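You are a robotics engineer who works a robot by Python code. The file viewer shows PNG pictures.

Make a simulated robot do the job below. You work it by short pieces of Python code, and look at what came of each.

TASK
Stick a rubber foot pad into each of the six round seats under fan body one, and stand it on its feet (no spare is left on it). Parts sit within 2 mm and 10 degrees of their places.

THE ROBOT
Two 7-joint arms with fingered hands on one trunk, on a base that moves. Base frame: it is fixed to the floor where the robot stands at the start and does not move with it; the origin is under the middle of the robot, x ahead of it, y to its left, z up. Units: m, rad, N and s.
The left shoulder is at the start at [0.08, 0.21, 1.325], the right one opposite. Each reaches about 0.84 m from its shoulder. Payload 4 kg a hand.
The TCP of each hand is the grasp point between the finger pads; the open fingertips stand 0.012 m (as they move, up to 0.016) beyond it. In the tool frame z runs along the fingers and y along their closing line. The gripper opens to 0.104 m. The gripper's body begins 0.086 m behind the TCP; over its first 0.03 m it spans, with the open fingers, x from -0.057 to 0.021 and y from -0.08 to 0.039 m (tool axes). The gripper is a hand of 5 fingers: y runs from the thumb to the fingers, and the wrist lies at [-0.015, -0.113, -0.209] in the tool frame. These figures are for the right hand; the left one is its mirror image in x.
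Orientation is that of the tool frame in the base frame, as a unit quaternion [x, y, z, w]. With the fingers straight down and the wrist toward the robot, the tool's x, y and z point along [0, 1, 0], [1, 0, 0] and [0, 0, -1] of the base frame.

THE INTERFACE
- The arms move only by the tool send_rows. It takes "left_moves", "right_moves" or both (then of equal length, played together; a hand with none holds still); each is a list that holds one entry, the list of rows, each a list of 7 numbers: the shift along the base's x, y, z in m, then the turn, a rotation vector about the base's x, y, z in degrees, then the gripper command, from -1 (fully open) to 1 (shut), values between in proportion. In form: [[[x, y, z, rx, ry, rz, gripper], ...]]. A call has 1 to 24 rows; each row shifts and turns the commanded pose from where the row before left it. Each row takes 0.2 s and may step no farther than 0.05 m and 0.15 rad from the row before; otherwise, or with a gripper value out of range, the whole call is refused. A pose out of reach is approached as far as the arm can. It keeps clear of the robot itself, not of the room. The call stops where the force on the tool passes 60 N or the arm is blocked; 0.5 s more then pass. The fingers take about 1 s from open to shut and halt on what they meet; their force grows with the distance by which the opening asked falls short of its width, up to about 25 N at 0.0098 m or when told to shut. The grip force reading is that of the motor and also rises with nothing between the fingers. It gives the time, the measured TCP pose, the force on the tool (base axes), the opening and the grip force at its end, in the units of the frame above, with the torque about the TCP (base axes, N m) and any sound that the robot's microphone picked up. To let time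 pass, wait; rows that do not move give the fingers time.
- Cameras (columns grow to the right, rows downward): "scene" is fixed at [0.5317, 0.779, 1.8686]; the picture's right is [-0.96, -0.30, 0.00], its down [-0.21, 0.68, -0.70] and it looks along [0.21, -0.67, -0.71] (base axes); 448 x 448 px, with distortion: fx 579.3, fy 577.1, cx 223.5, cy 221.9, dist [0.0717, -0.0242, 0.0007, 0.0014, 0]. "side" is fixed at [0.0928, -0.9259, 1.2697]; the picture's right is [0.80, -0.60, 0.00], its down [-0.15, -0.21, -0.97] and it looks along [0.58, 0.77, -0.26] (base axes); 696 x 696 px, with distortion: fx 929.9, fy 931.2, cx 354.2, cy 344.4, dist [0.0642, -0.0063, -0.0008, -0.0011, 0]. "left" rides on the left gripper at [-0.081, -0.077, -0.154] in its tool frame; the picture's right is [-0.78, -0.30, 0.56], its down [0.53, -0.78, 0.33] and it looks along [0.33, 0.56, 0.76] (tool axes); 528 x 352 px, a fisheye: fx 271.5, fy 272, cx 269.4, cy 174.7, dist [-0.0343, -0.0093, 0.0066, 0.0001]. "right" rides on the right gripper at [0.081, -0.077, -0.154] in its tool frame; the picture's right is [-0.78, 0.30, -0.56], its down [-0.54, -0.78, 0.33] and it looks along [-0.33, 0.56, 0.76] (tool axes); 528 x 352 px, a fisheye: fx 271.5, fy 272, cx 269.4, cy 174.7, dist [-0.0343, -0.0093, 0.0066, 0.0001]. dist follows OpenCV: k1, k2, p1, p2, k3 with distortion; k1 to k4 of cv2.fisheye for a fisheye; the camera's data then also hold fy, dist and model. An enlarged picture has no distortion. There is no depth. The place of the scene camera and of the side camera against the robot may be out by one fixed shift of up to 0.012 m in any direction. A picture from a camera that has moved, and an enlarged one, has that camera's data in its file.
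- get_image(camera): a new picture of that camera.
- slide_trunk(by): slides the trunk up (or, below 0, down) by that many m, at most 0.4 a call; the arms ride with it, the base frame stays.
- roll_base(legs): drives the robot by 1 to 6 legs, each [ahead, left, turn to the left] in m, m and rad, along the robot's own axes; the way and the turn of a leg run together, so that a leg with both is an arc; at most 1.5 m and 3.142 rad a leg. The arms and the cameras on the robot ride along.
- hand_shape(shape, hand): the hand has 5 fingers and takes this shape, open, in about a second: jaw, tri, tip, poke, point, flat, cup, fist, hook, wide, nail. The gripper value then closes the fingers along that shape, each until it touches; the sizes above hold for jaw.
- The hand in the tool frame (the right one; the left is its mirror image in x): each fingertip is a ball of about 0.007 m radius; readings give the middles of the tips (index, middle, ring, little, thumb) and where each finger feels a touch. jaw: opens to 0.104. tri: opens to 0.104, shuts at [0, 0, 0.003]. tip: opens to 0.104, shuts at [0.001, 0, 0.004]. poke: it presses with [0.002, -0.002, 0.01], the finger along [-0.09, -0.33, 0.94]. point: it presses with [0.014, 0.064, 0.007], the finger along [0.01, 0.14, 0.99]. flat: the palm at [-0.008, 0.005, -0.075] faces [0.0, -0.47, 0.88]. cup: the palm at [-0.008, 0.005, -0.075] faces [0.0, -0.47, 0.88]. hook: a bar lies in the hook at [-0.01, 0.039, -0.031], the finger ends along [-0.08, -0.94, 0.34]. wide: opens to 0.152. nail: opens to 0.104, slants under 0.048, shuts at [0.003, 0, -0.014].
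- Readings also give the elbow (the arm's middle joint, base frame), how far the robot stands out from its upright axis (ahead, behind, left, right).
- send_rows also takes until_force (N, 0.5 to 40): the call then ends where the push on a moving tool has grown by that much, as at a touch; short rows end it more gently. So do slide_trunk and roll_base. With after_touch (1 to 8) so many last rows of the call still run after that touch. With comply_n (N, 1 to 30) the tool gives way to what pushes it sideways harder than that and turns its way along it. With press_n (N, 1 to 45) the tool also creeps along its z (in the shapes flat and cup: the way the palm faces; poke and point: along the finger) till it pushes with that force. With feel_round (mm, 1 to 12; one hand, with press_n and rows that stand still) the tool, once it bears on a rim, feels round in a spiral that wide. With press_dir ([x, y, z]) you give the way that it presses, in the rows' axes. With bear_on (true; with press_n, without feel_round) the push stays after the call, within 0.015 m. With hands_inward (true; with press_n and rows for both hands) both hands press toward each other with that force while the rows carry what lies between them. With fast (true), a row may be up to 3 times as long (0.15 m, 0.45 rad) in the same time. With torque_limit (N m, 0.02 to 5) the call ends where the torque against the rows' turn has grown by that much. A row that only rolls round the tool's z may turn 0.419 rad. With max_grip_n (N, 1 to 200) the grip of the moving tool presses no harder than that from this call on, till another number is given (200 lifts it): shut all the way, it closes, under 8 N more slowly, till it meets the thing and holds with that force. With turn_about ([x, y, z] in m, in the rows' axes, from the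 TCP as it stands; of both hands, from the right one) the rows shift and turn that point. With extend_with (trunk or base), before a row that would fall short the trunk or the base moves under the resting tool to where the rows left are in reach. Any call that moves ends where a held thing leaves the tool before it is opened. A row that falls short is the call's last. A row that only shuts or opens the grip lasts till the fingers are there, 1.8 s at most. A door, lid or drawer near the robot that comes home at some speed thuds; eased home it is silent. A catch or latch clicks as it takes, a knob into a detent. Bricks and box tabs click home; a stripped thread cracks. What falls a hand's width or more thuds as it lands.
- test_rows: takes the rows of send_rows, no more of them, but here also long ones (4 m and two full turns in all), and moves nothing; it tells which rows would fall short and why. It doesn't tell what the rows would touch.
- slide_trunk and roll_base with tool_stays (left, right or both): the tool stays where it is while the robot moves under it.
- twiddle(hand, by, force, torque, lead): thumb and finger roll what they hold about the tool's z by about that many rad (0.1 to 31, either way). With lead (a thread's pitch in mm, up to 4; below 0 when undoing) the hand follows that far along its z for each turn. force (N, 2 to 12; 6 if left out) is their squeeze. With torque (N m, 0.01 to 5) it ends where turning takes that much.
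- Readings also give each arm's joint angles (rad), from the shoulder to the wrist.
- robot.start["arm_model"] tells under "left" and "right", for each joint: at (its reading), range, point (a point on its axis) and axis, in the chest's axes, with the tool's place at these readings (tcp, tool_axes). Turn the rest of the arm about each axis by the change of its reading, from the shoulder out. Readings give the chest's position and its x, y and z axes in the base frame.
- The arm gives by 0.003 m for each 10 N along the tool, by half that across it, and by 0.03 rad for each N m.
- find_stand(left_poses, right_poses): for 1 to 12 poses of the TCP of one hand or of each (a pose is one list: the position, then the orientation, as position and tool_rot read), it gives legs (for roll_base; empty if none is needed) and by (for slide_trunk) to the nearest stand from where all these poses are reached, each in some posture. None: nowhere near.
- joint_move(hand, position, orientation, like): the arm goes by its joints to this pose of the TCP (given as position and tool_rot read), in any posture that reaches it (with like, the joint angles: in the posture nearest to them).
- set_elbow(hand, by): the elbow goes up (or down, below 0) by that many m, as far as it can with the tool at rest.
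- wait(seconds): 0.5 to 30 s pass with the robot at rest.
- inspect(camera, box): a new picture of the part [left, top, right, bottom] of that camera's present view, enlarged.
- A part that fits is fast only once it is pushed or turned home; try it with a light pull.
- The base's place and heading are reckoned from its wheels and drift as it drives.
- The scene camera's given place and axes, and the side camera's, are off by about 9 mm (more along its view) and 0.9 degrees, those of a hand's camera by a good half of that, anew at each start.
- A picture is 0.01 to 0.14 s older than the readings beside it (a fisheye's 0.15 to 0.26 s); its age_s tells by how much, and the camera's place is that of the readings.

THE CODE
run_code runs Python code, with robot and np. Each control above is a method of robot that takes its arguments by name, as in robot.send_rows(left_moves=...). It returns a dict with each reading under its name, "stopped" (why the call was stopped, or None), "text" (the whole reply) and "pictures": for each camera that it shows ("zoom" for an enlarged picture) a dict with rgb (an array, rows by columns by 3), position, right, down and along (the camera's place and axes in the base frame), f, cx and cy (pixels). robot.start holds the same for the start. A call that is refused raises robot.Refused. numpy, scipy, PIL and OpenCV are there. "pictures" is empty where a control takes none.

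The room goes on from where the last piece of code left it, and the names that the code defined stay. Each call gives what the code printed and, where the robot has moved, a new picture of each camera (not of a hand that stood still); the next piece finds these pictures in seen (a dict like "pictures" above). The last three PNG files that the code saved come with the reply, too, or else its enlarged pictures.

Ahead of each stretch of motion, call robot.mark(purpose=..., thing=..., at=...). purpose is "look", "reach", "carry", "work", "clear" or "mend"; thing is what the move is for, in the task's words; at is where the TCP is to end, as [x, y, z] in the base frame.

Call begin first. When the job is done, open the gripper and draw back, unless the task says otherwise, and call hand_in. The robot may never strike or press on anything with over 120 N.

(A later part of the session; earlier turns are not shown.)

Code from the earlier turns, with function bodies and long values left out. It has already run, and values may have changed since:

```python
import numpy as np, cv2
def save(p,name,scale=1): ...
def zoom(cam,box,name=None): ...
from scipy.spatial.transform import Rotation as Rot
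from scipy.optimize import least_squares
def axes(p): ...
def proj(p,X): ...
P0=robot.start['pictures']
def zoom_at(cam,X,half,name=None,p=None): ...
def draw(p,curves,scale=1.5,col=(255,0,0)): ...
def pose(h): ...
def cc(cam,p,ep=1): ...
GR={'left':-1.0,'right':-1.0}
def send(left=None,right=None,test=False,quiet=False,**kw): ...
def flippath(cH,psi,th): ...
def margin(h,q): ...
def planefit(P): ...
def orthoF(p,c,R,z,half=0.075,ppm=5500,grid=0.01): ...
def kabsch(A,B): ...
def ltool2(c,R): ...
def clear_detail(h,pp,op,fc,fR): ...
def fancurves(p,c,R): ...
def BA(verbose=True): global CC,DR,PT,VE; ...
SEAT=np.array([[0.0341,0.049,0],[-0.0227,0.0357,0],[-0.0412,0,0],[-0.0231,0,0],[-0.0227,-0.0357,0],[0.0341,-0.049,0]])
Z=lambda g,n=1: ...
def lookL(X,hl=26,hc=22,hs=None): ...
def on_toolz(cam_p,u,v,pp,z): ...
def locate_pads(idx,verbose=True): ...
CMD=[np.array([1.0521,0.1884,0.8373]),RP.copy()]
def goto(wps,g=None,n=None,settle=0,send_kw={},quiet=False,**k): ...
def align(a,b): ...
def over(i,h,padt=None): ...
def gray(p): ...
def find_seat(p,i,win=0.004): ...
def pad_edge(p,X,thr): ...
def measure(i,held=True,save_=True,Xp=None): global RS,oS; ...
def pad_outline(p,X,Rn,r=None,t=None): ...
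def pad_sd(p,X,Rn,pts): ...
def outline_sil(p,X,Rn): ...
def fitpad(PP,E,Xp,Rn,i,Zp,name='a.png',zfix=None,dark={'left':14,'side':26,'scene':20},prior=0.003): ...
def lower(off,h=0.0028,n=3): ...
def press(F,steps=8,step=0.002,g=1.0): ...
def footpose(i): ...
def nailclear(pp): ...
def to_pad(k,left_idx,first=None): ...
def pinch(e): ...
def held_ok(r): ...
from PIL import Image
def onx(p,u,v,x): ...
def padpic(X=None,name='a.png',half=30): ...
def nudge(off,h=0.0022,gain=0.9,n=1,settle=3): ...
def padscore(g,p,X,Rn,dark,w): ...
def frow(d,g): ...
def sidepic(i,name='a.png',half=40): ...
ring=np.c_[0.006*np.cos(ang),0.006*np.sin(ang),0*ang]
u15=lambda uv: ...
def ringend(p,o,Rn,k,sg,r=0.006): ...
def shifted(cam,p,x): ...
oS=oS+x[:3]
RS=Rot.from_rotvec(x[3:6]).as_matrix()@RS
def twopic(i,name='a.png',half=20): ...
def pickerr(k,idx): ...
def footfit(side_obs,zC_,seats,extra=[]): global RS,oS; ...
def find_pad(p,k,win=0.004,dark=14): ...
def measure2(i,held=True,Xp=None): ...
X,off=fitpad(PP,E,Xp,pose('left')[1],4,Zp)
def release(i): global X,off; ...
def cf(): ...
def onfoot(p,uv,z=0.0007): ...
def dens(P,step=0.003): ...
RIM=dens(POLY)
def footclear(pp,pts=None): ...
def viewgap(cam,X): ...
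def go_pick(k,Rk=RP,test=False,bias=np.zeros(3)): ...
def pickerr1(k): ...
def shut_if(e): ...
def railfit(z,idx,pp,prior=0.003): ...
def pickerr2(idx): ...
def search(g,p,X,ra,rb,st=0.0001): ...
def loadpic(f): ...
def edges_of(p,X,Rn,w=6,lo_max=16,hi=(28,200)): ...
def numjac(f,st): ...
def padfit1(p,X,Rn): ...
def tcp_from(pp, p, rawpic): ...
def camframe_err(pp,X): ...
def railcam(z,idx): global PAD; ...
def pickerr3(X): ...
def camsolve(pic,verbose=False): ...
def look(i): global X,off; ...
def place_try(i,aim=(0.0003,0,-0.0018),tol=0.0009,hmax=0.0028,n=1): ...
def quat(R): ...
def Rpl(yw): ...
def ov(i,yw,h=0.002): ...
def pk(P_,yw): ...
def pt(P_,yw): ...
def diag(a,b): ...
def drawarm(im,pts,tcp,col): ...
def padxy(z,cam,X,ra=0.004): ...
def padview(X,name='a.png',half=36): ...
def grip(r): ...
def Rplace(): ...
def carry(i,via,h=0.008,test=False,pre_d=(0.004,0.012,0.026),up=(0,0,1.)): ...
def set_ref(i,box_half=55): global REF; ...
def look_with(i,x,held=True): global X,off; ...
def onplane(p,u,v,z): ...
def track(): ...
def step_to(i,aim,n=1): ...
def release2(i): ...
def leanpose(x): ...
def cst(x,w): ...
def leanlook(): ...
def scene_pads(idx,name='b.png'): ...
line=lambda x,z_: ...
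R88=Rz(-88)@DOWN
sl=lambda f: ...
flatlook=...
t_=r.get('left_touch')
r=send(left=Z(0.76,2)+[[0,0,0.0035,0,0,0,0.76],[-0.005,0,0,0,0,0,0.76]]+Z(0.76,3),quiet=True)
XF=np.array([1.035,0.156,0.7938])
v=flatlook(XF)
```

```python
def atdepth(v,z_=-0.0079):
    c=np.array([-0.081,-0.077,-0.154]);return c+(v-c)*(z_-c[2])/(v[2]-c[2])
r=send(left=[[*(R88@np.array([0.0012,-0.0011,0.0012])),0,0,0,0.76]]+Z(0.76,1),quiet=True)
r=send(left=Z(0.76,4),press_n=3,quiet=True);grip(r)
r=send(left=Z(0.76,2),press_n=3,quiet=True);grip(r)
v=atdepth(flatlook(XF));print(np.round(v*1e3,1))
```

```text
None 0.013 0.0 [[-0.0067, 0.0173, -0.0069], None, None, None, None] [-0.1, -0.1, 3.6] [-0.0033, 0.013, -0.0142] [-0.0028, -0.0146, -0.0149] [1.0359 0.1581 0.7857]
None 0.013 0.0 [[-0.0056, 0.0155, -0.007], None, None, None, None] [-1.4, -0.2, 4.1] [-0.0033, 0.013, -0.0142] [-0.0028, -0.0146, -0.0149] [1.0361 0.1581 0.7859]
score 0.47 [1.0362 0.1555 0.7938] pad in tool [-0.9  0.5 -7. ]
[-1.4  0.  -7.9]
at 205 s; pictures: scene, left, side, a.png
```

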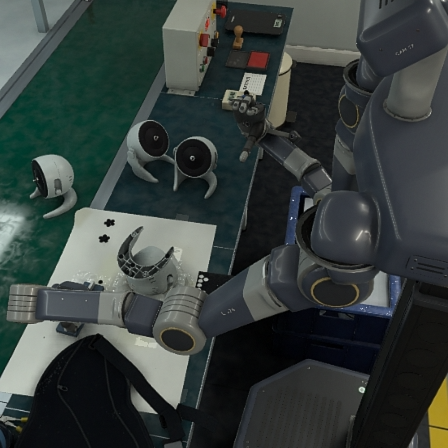

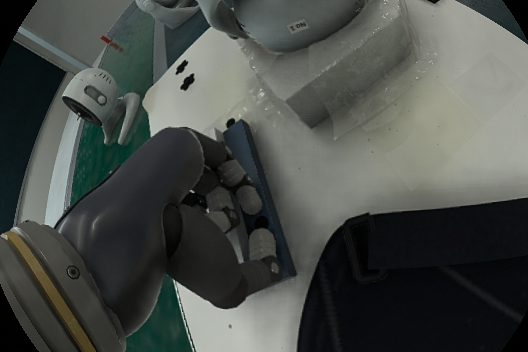

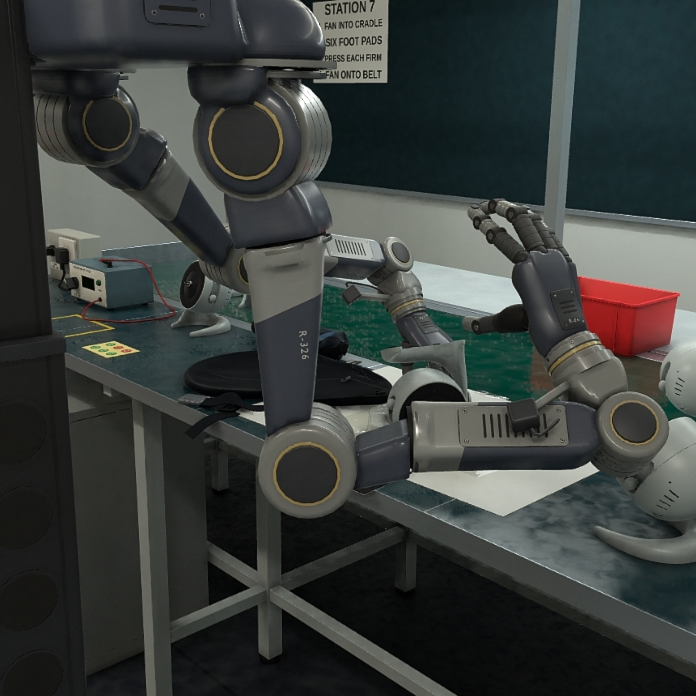

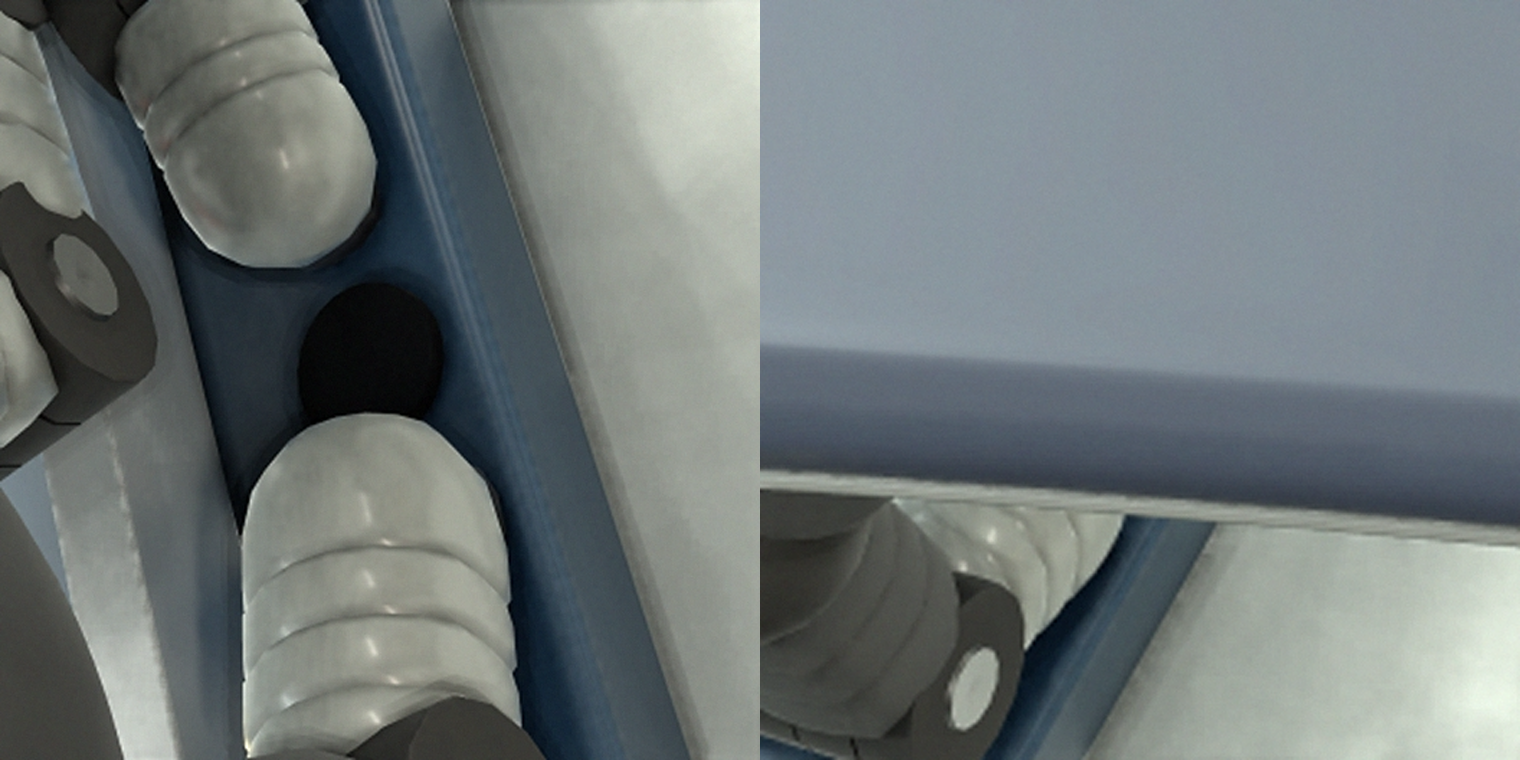

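```python
print('orientation error (tool axes, deg)',np.round(R88.T@np.degrees(Rot.from_matrix(pose('left')[1]@R88.T).as_rotvec()),2))
rv=R88@np.array([-1.5,0,0]);print('thumb moves',(Rot.from_rotvec(np.radians(rv)).as_matrix()@R88@[0,-0.012,-0.007])-R88@[0,-0.012,-0.007])
r=send(left=[[*(R88@np.array([-0.001,-0.0003,0])),*rv,0.76]]+Z(0.76,4),press_n=3,quiet=True);grip(r)
v=atdepth(flatlook(XF));print(np.round(v*1e3,1))
```

```text
orientation error (tool axes, deg) [ 0.   -0.11  0.05]
thumb moves [-0.      0.0002 -0.0003]
None 0.0129 0.1 [[-0.007, 0.0088, -0.0058], None, None, None, None] [0.9, 0.7, 3.1] [-0.003, 0.0134, -0.013] [-0.0028, -0.0146, -0.0149] [1.0367 0.158  0.7861]
score 0.52 [1.0355 0.1557 0.7938] pad in tool [-0.5  1.  -7. ]
[-1.   0.6 -7.9]
at 206 s; pictures: scene, side, a.png
```

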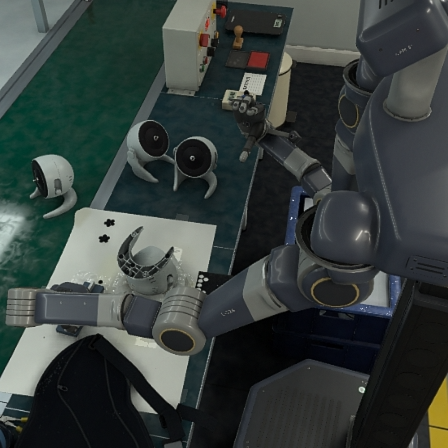

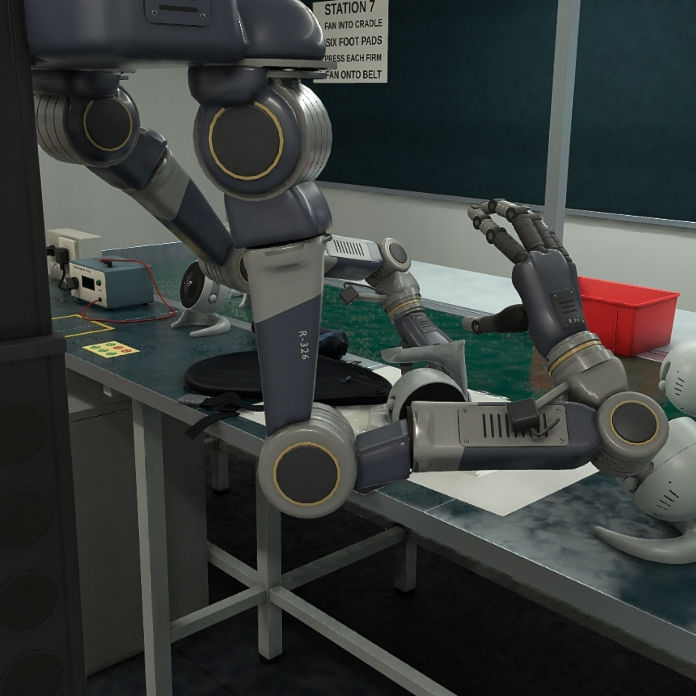

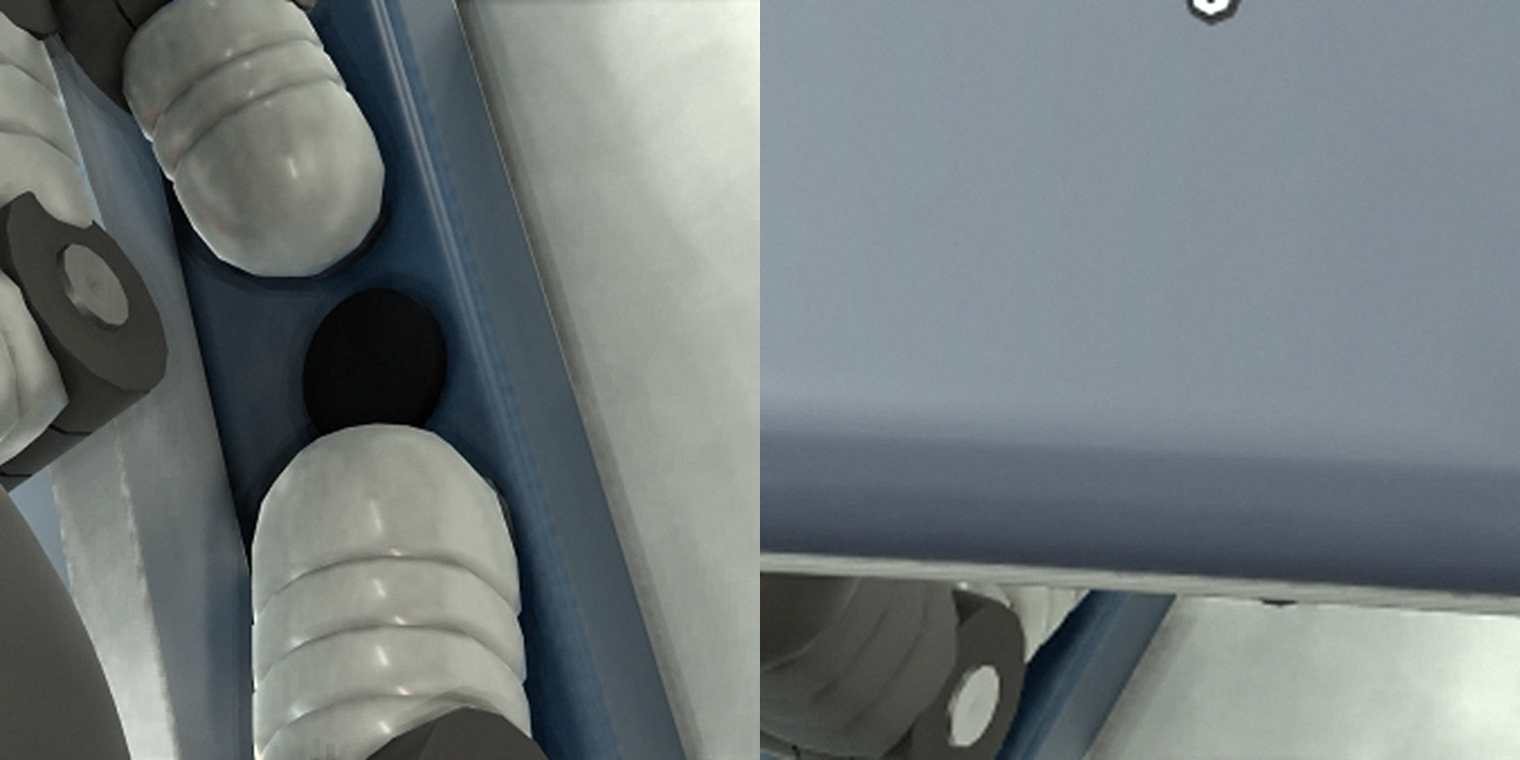

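```python
r=send(left=[[*(R88@np.array([-0.0008,0,0])),0,0,0,0.76]]+Z(0.76,3),press_n=3,quiet=True);grip(r)
v=atdepth(flatlook(XF));print(np.round(v*1e3,1))
if -0.0009<v[0]<0.0006:
    r=send(left=Z(1.0,7),max_grip_n=5,press_n=3,quiet=True);grip(r);z=padpic(name='b.png')
```

```text
None 0.013 0.0 [[-0.0072, 0.0105, -0.0062], None, None, None, None] [1.8, 0.5, 2.5] [-0.003, 0.0134, -0.013] [-0.0028, -0.0146, -0.0149] [1.0362 0.158  0.7861]
score 0.48 [1.0354 0.1558 0.7938] pad in tool [-0.1  1.1 -7. ]
[-0.6  0.6 -7.9]
None 0.0052 5.1 [[-0.0037, 0.0056, -0.007], None, None, None, [-0.0024, -0.0054, -0.0086]] [2.3, -1.4, 2.1] [-0.0038, 0.0094, -0.0127] [-0.0036, -0.0106, -0.0145] [1.0353 0.1586 0.7867]
at 209 s; pictures: scene, left, side, a.png, b.png
```

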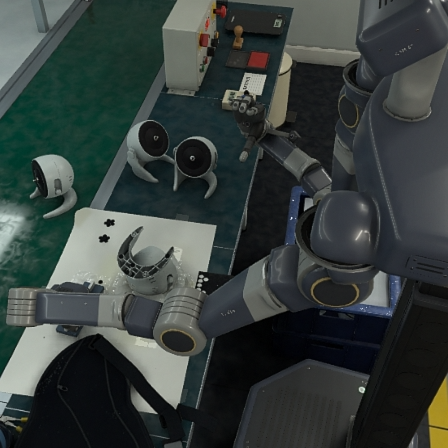

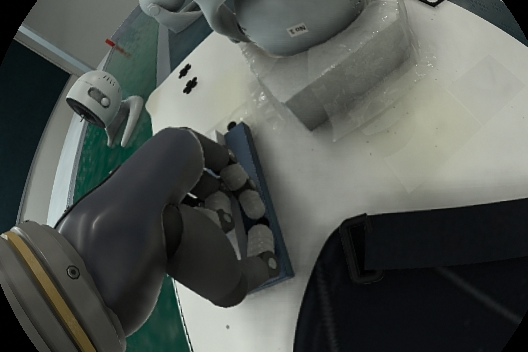

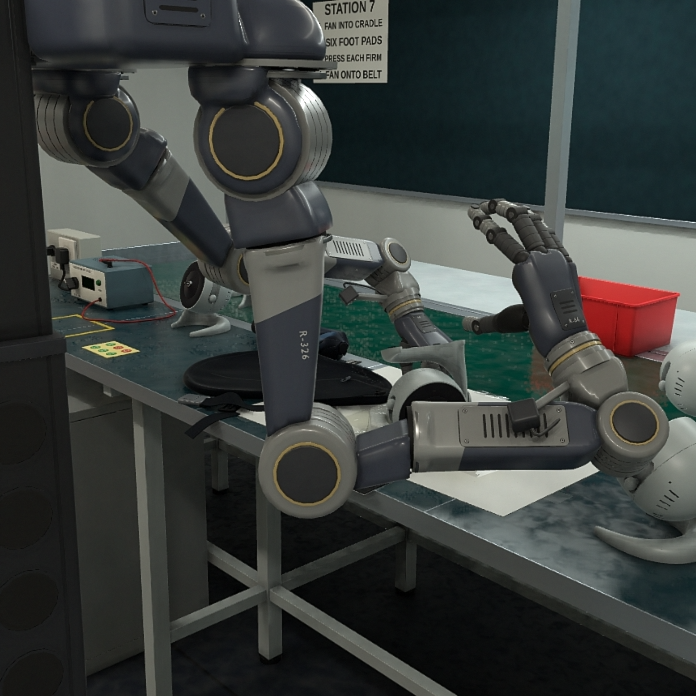

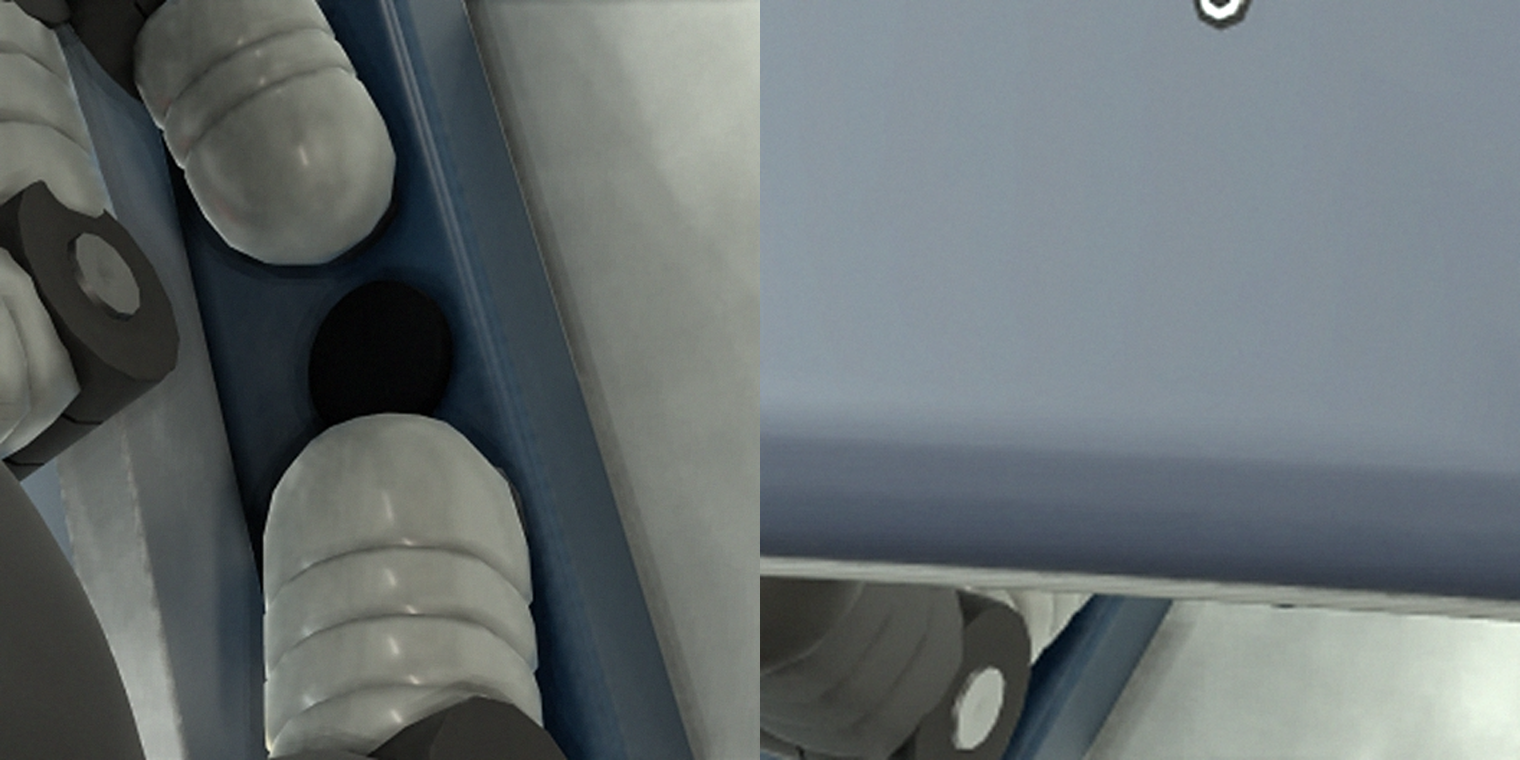

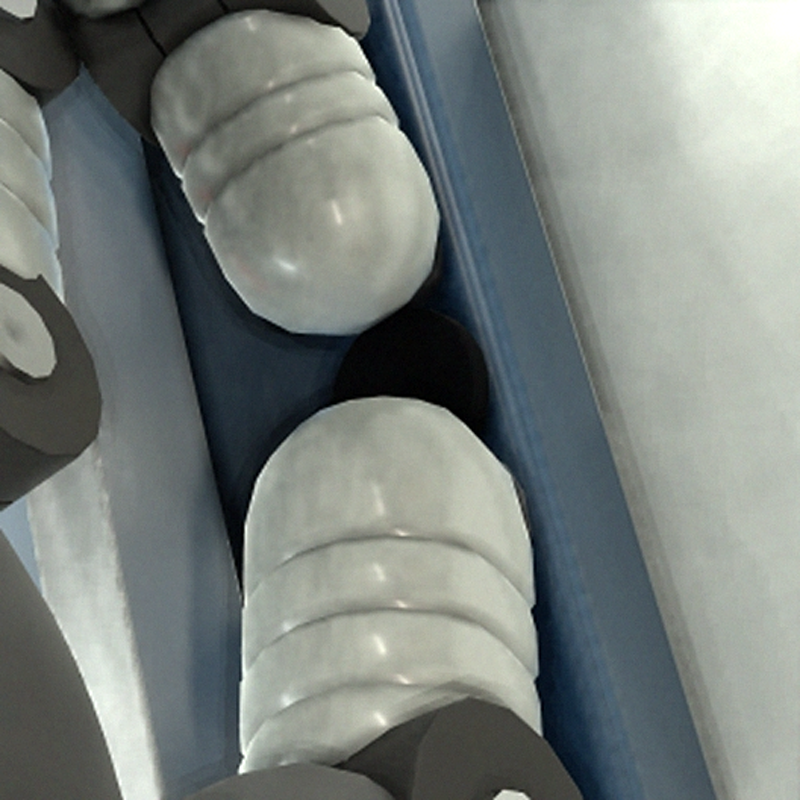

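```python
r=send(left=[[0,0,0.001,0,0,0,1],[0.0005,0,0.0015,0,0,0,1],[0.001,0,0.0025,0,0,0,1]]+Z(1,3),quiet=True);grip(r);print(r['left_mean force'])
z=padpic()
```

```text
None 0.0048 5.1 [[-0.0015, 0.0044, -0.007], None, None, None, [-0.0026, -0.0062, -0.0078]] [0.2, 0.6, 0.8] [-0.0038, 0.0094, -0.0127] [-0.0036, -0.0106, -0.0145] [1.0369 0.1575 0.7892]
[0.17, -0.05, 0.18]
at 211 s; pictures: scene, left, side, a.png
```

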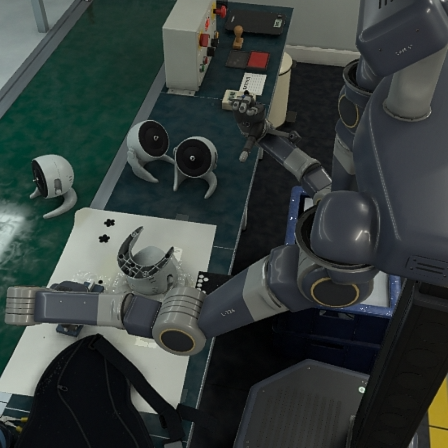

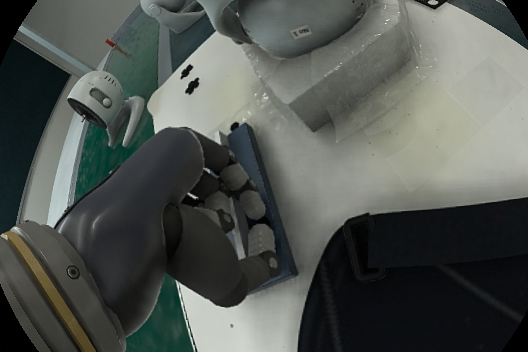

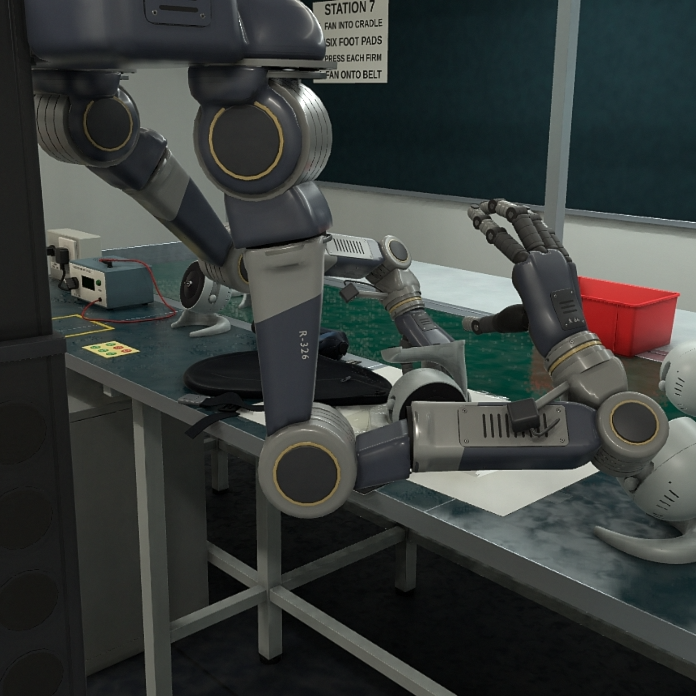

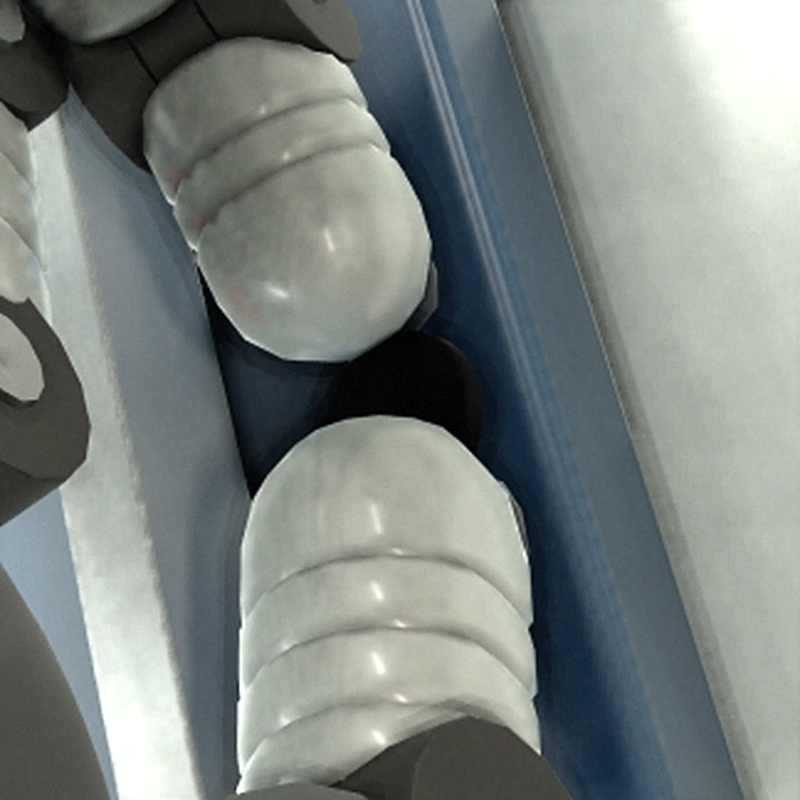

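```python
CMD[0]=pose('left')[0]+[-0.0003,0,0.0005];CMD[1]=Rot.from_rotvec(np.radians(rv)).as_matrix()@R88
PADT=np.array([-0.002,-0.0007,-0.0074]);YWP=-35
via=[((1.015,0.15,0.875),0.1),((0.955,0.135,0.925),0.6)]
tp,tR=over(1,0.008);print(tp)
carry(1,via,test=True)
```

```text
[0.9069 0.083  0.9086]
clear [90, 85, 78, 68, 54, 49, 47, 45, 46, 46, 42, 33, 27, 18, 6]
every row is in reach
left fingertips at the last pose, as now bent (base frame): [[0.913, 0.08, 0.923], [0.913, 0.11, 0.959], [0.922, 0.126, 0.96], [0.928, 0.138, 0.961], [0.897, 0.092, 0.922]]
at 211 s; pictures: scene, side
```

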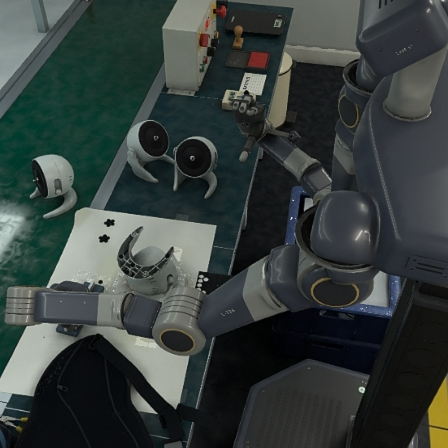

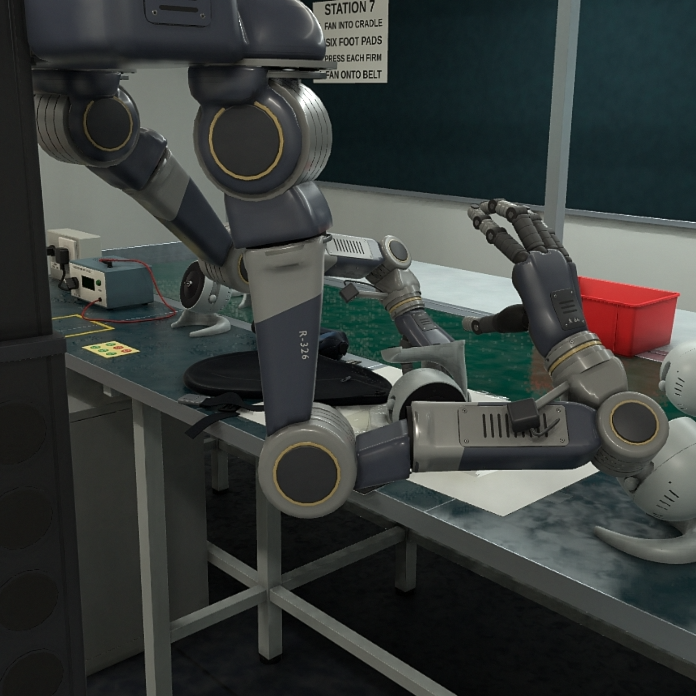

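```python
r=carry(1,via);SAMP=[]
if not r['stopped']:
    x=set_ref(1,70);look_with(1,x)
```

```text
clear [90, 85, 78, 68, 54, 49, 47, 45, 46, 46, 42, 33, 27, 18, 6]
None 0.0049 2.3 [[-0.0017, 0.0039, -0.0073], None, None, None, [-0.0014, -0.0067, -0.0071]] [-0.6, -0.2, 0.4] [-0.0038, 0.0094, -0.0127] [-0.0032, -0.0116, -0.0155] [0.9067 0.0862 0.9107]
[-0.2  3.2  2.1]
seat score 1.0 shift mm [-3.9  -2.44] cam [-2.5 -0.3 -1.4] [-0.26  0.42 -0.08]
pad rel. seat 1 mm (foot axes) [ 1.67  0.98 -9.44] tilt 2.1 score 0.99
at 214 s; pictures: scene, left, side, b.png, a.png
```

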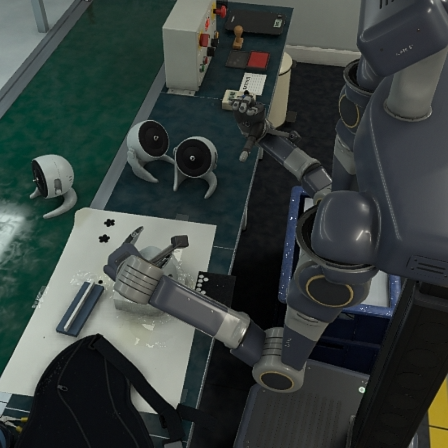

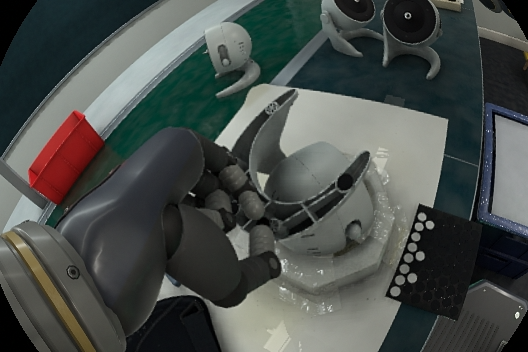

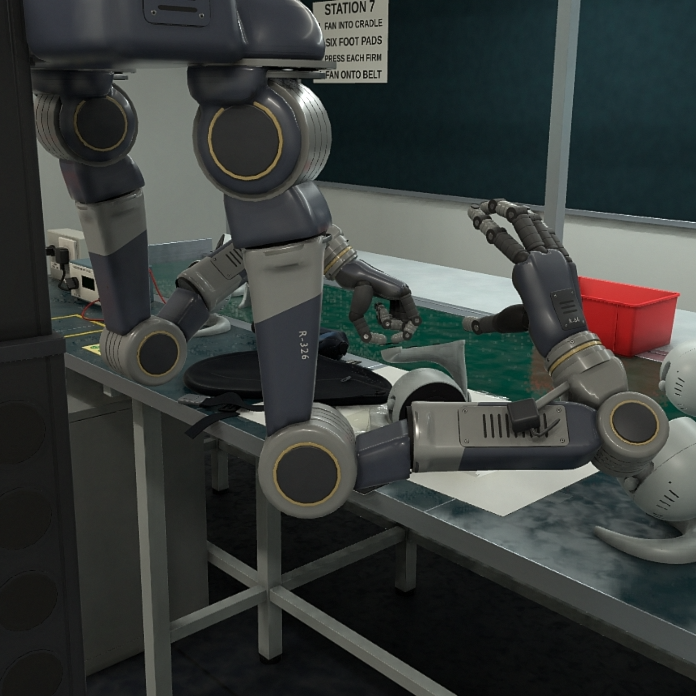

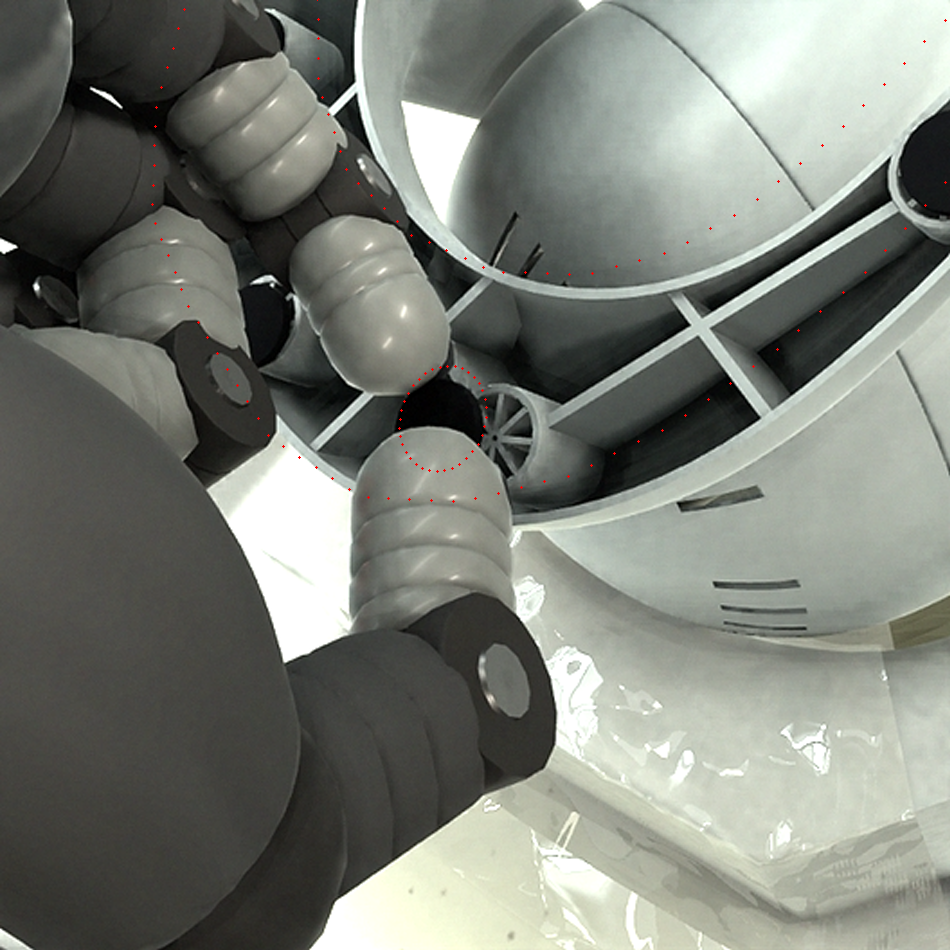

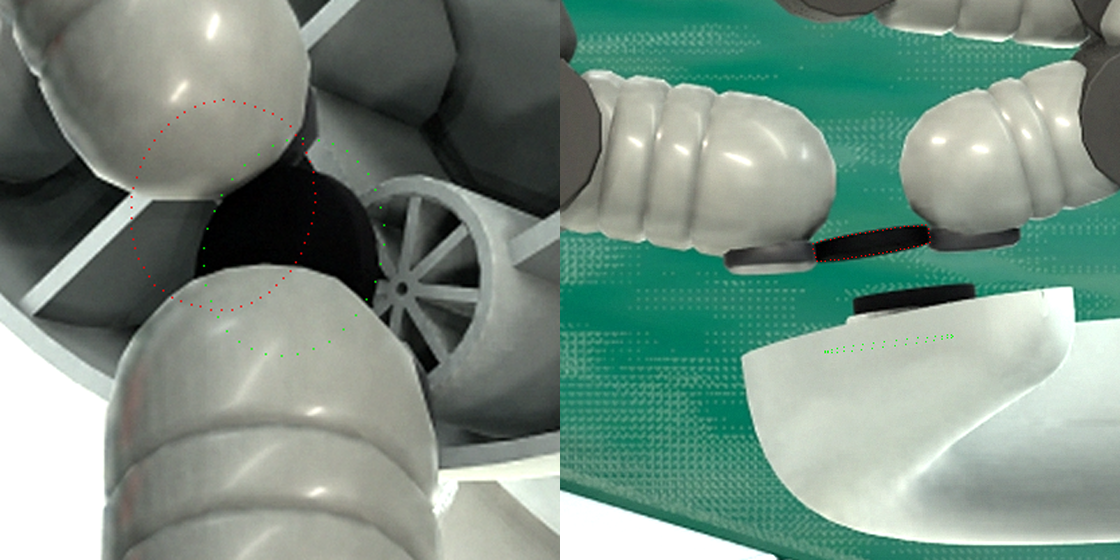

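```python
import inspect as _i, types
names=[k for k,v in globals().items() if isinstance(v,types.FunctionType)]
SAMP=[]
look(1)
raw=robot.get_image(camera='left')['pictures']['left']; save(raw,'c.png',2)
print(CMD[0],pose('left')[0])
```

```text
marks [(0, 0.8), (5, 10.2)] res [-0.3 -0.4  0.   0.2] cam [ 1.6  0.6 -0.4] [-0.12 -0.14 -0.04]
pad rel. seat 1 mm (foot axes) [-1.23  0.2  -9.4 ] tilt 0.9 score 1.35
[0.9069 0.083  0.9086] [0.9067 0.0862 0.9107]
at 214 s; pictures: a.png, c.png
```

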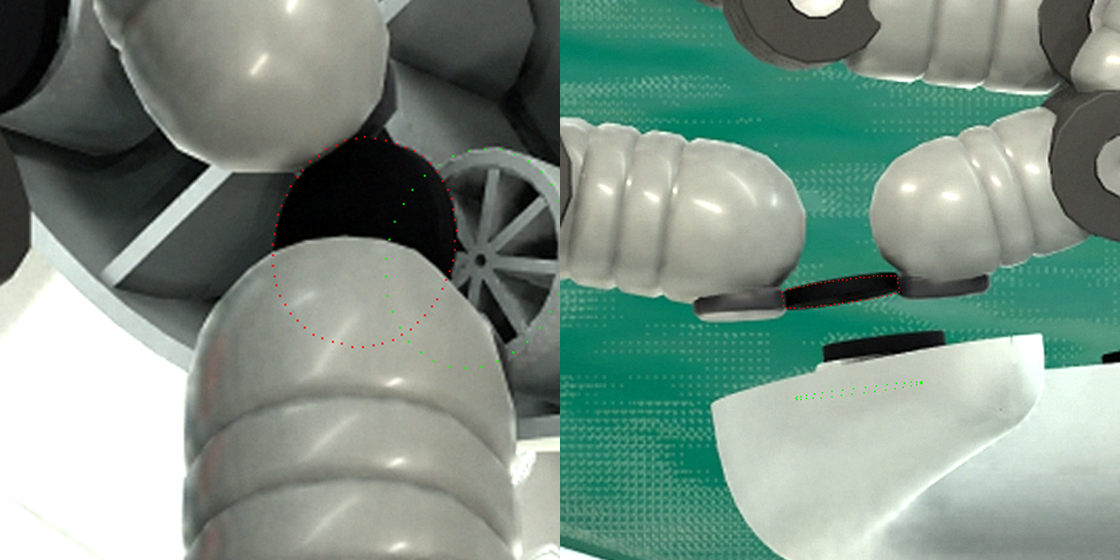

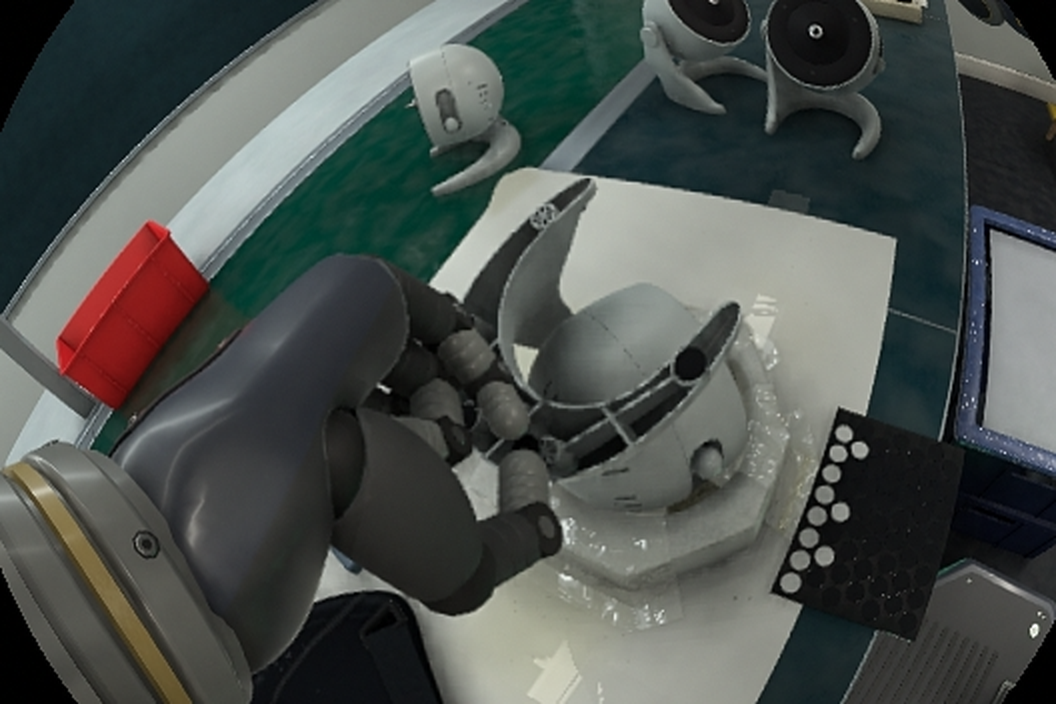

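```python
rawL=cc('left',robot.get_image(camera='left')['pictures']['left']);X_=oS+RS@SEAT[1]
z=zoom_at('left',X_,44,None,rawL);p=cc('left',z)
x0=np.r_[0.0016,0.0006,-0.0004,np.radians([-0.12,-0.14,-0.04])]
q=shifted('left',p,x0);q2=dict(q);q2['rgb']=np.clip(z['rgb']*2.2,0,255).astype(np.uint8)
print(z['rgb'].shape,proj(q,X_)*2,proj(p,X_)*2)
Image.fromarray(draw(q2,[oS+RIM@RS.T,X_+ring[::2]@RS.T,X_[None]],scale=2)).save('b.png')
zR,pR=z,p
```

```text
(528, 528, 3) [[558.7414 499.2788]] [[528.7316 503.9814]]
at 214 s; pictures: b.png
```

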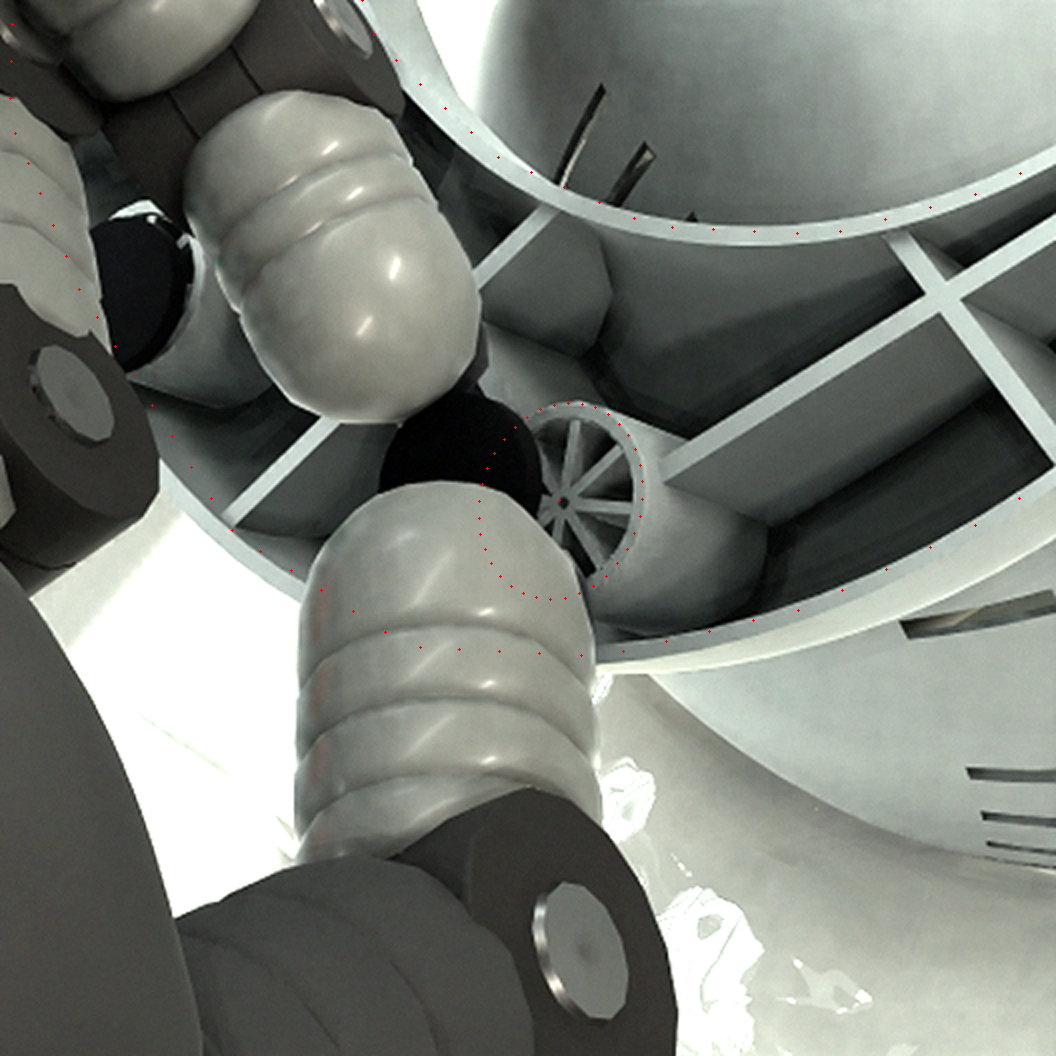

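```python
uv=np.array([563.5,501.5]);uv=(uv+.5)/2-.5
s=least_squares(lambda x:np.r_[(proj(shifted('left',pR,x),X_)[0]-uv)/0.3,(x[:3]-x0[:3])/0.001,(x[3:]-x0[3:])/0.003],x0,x_scale=[.001]*3+[.01]*3)
q=shifted('left',pR,s.x);print(np.round(s.x[:3]*1e3,2),np.round(np.degrees(s.x[3:]),2))
REF=dict(p=q,g=gray(pR),i=1,x=s.x,half=70)
REF['marks']=[onplane(q,940/2,296/2,0),onplane(q,893/2,240/2,0),onplane(q,555/2,205/2,0)]
print(np.round(np.array(REF['marks'])*1e3,1))
SAMP=[];x=track();look_with(1,x)
```

```text
[ 1.78  0.66 -0.31] [-0.11 -0.16 -0.04]
[[  3.9  42.9   0. ]
 [  3.6  38.1   0. ]
 [-12.6  19.5   0. ]]
mark 0.99 [1.92 1.44]; mark 0.99 [1.92 1.44]; mark 0.99 [2.04 1.56]; cam [1.2 0.9 0.1] [-0.2 -0.1  0.   0.1  0.1  0. ]
pad rel. seat 1 mm (foot axes) [-1.41  0.04 -9.53] tilt 2.0 score 1.4
at 214 s; pictures: a.png
```

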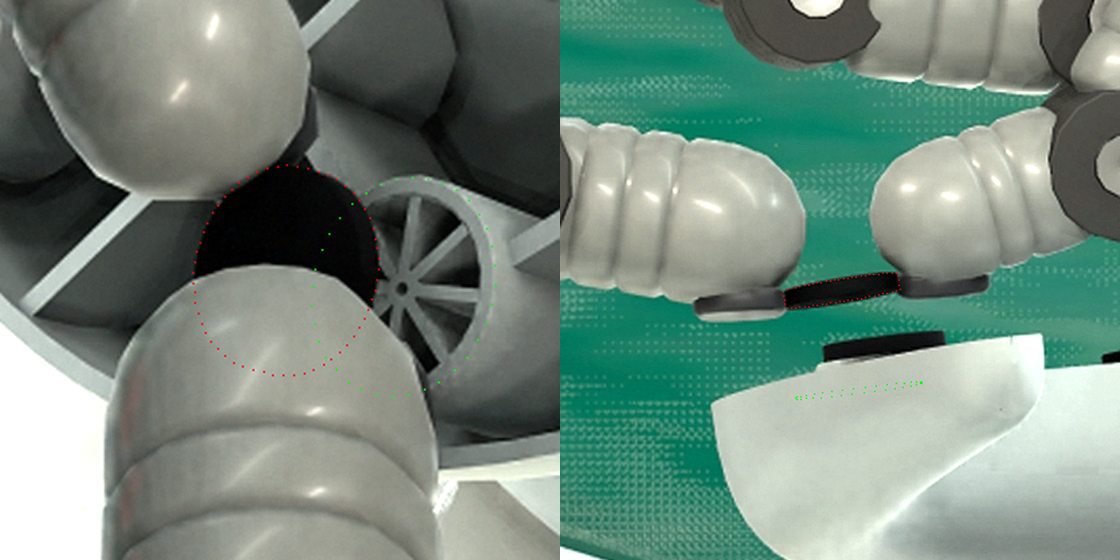

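```python
def side_ref(Xpad,x):
    global SREF
    rawL=shifted('left',cc('left',robot.get_image(camera='left')['pictures']['left']),x)
    dcam=axes(rawL)@(Xpad-rawL['position'])
    ps=cc('side',P0['side']);u,v=proj(ps,Xpad)[0];box=[round(u-45),round(v-50),round(u+45),round(v+40)]
    z=zoom('side',box);p=cc('side',z);uv=proj(p,Xpad)[0];sc_=p['f']/((Xpad-p['position'])@p['along'])
    g=gray(z).astype(np.float32);a,b=int(uv[0]-0.016*sc_),int(uv[0]+0.016*sc_);c,d=int(uv[1]-0.017*sc_),int(uv[1]-0.004*sc_)
    SREF=dict(box=box,uv=uv,T=g[c:d,a:b].copy(),o=np.array([a,c]),dcam=dcam)
def look_low(i):
    global off,X
    x=track();cam=shifted('left',cc('left',robot.get_image(camera='left')['pictures']['left']),x)
    z=zoom('side',SREF['box']);p=cc('side',z);M=cv2.matchTemplate(gray(z).astype(np.float32),SREF['T'],cv2.TM_CCOEFF_NORMED)
    j,k=np.unravel_index(M.argmax(),M.shape);sub=lambda m:0.5*(m[0]-m[2])/(m[0]-2*m[1]+m[2])
    uv=SREF['uv']+np.array([k+sub(M[j,k-1:k+2]),j+sub(M[j-1:j+2,k])])-SREF['o']
    X0=cam['position']+axes(cam).T@SREF['dcam'];dr=(X0-cam['position'])/np.linalg.norm(X0-cam['position'])
    s=least_squares(lambda t:np.r_[(proj(p,X0+dr*t[0])[0]-uv)/1.5,t/0.001],[0.],x_scale=.001);X=X0+dr*s.x[0]
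    off=RS.T@(X-oS)-SEAT[i];print('side match',round(float(M.max()),2),'res px',np.round(s.fun[:2]*1.5,1),'t mm',round(s.x[0]*1e3,2),'off',np.round(off*1e3,2));SAMP.append(off-cf())
    zl=zoom_at('left',X,35,None,cam);pl=shifted('left',cc('left',zl),x);ims=[]
    for q_,zz in((pl,zl),(p,z)):
        q2=dict(q_);q2['rgb']=np.clip(zz['rgb']*2.2,0,255).astype(np.uint8)
        im=draw(q2,[X+ring[::2]@RS.T],scale=1);q2['rgb']=im;im=draw(q2,[oS+(SEAT[i]+ring[::2])@RS.T],scale=1,col=(0,255,0));ims.append(cv2.resize(im,(600,600)))
    Image.fromarray(np.hstack(ims)).save('a.png')
    land=off[:2]+np.array([-0.33,0.05])*max(0,-off[2]-0.0009);print('would land',np.round(land*1e3,1));return land
def step_low(i,aim,n=1):
    w=0.5**np.arange(len(SAMP))[::-1];m=(np.array(SAMP)*w[:,None]).sum(0)/w.sum()
    d=np.array(aim)-(m+cf());print('step mm',np.round(d*1e3,1))
    wps=[(CMD[0]+RS@d,CMD[1])] if n==1 else [(CMD[0]+RS@(d*[1,1,0.5]),CMD[1]),(CMD[0]+RS@d,CMD[1])]
    r=goto(wps,n=n,g=GR['left'],settle=3,quiet=True);print('F',r['left_mean force'],r['left_opening'],r['left_grip_force'])
    return look_low(i)
side_ref(X,x);SAMP=[];look_low(1)
robot.mark(purpose='carry',thing='rubber foot pad',at=[float(a) for a in over(1,0.002)[0]])
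step_low(1,(0.0003,0,-0.0024),n=3)
```

```text
mark 0.99 [1.92 1.44]; mark 0.99 [1.92 1.44]; mark 0.99 [2.04 1.56]; cam [1.2 0.9 0.1] [-0.2 -0.1  0.   0.1  0.1  0. ]
side match 1.0 res px [ 0. -0.] t mm 0.01 off [-1.41  0.03 -9.54]
would land [-4.3  0.5]
step mm [ 1.7 -0.   7.1]
F [0.22, 0.19, -0.15] 0.0052 3.3
mark 0.99 [2.16 2.4 ]; mark 0.99 [2.16 2.52]; mark 0.46 [-3.48 -1.08]; cam [1.5 1.  0.6] [ 0.1  0.3 -0.2 -0.3]
side match 0.95 res px [0.1 0.3] t mm -0.71 off [ 0.69  0.31 -1.17]
would land [0.6 0.3]
at 216 s; pictures: scene, left, side, a.png
```

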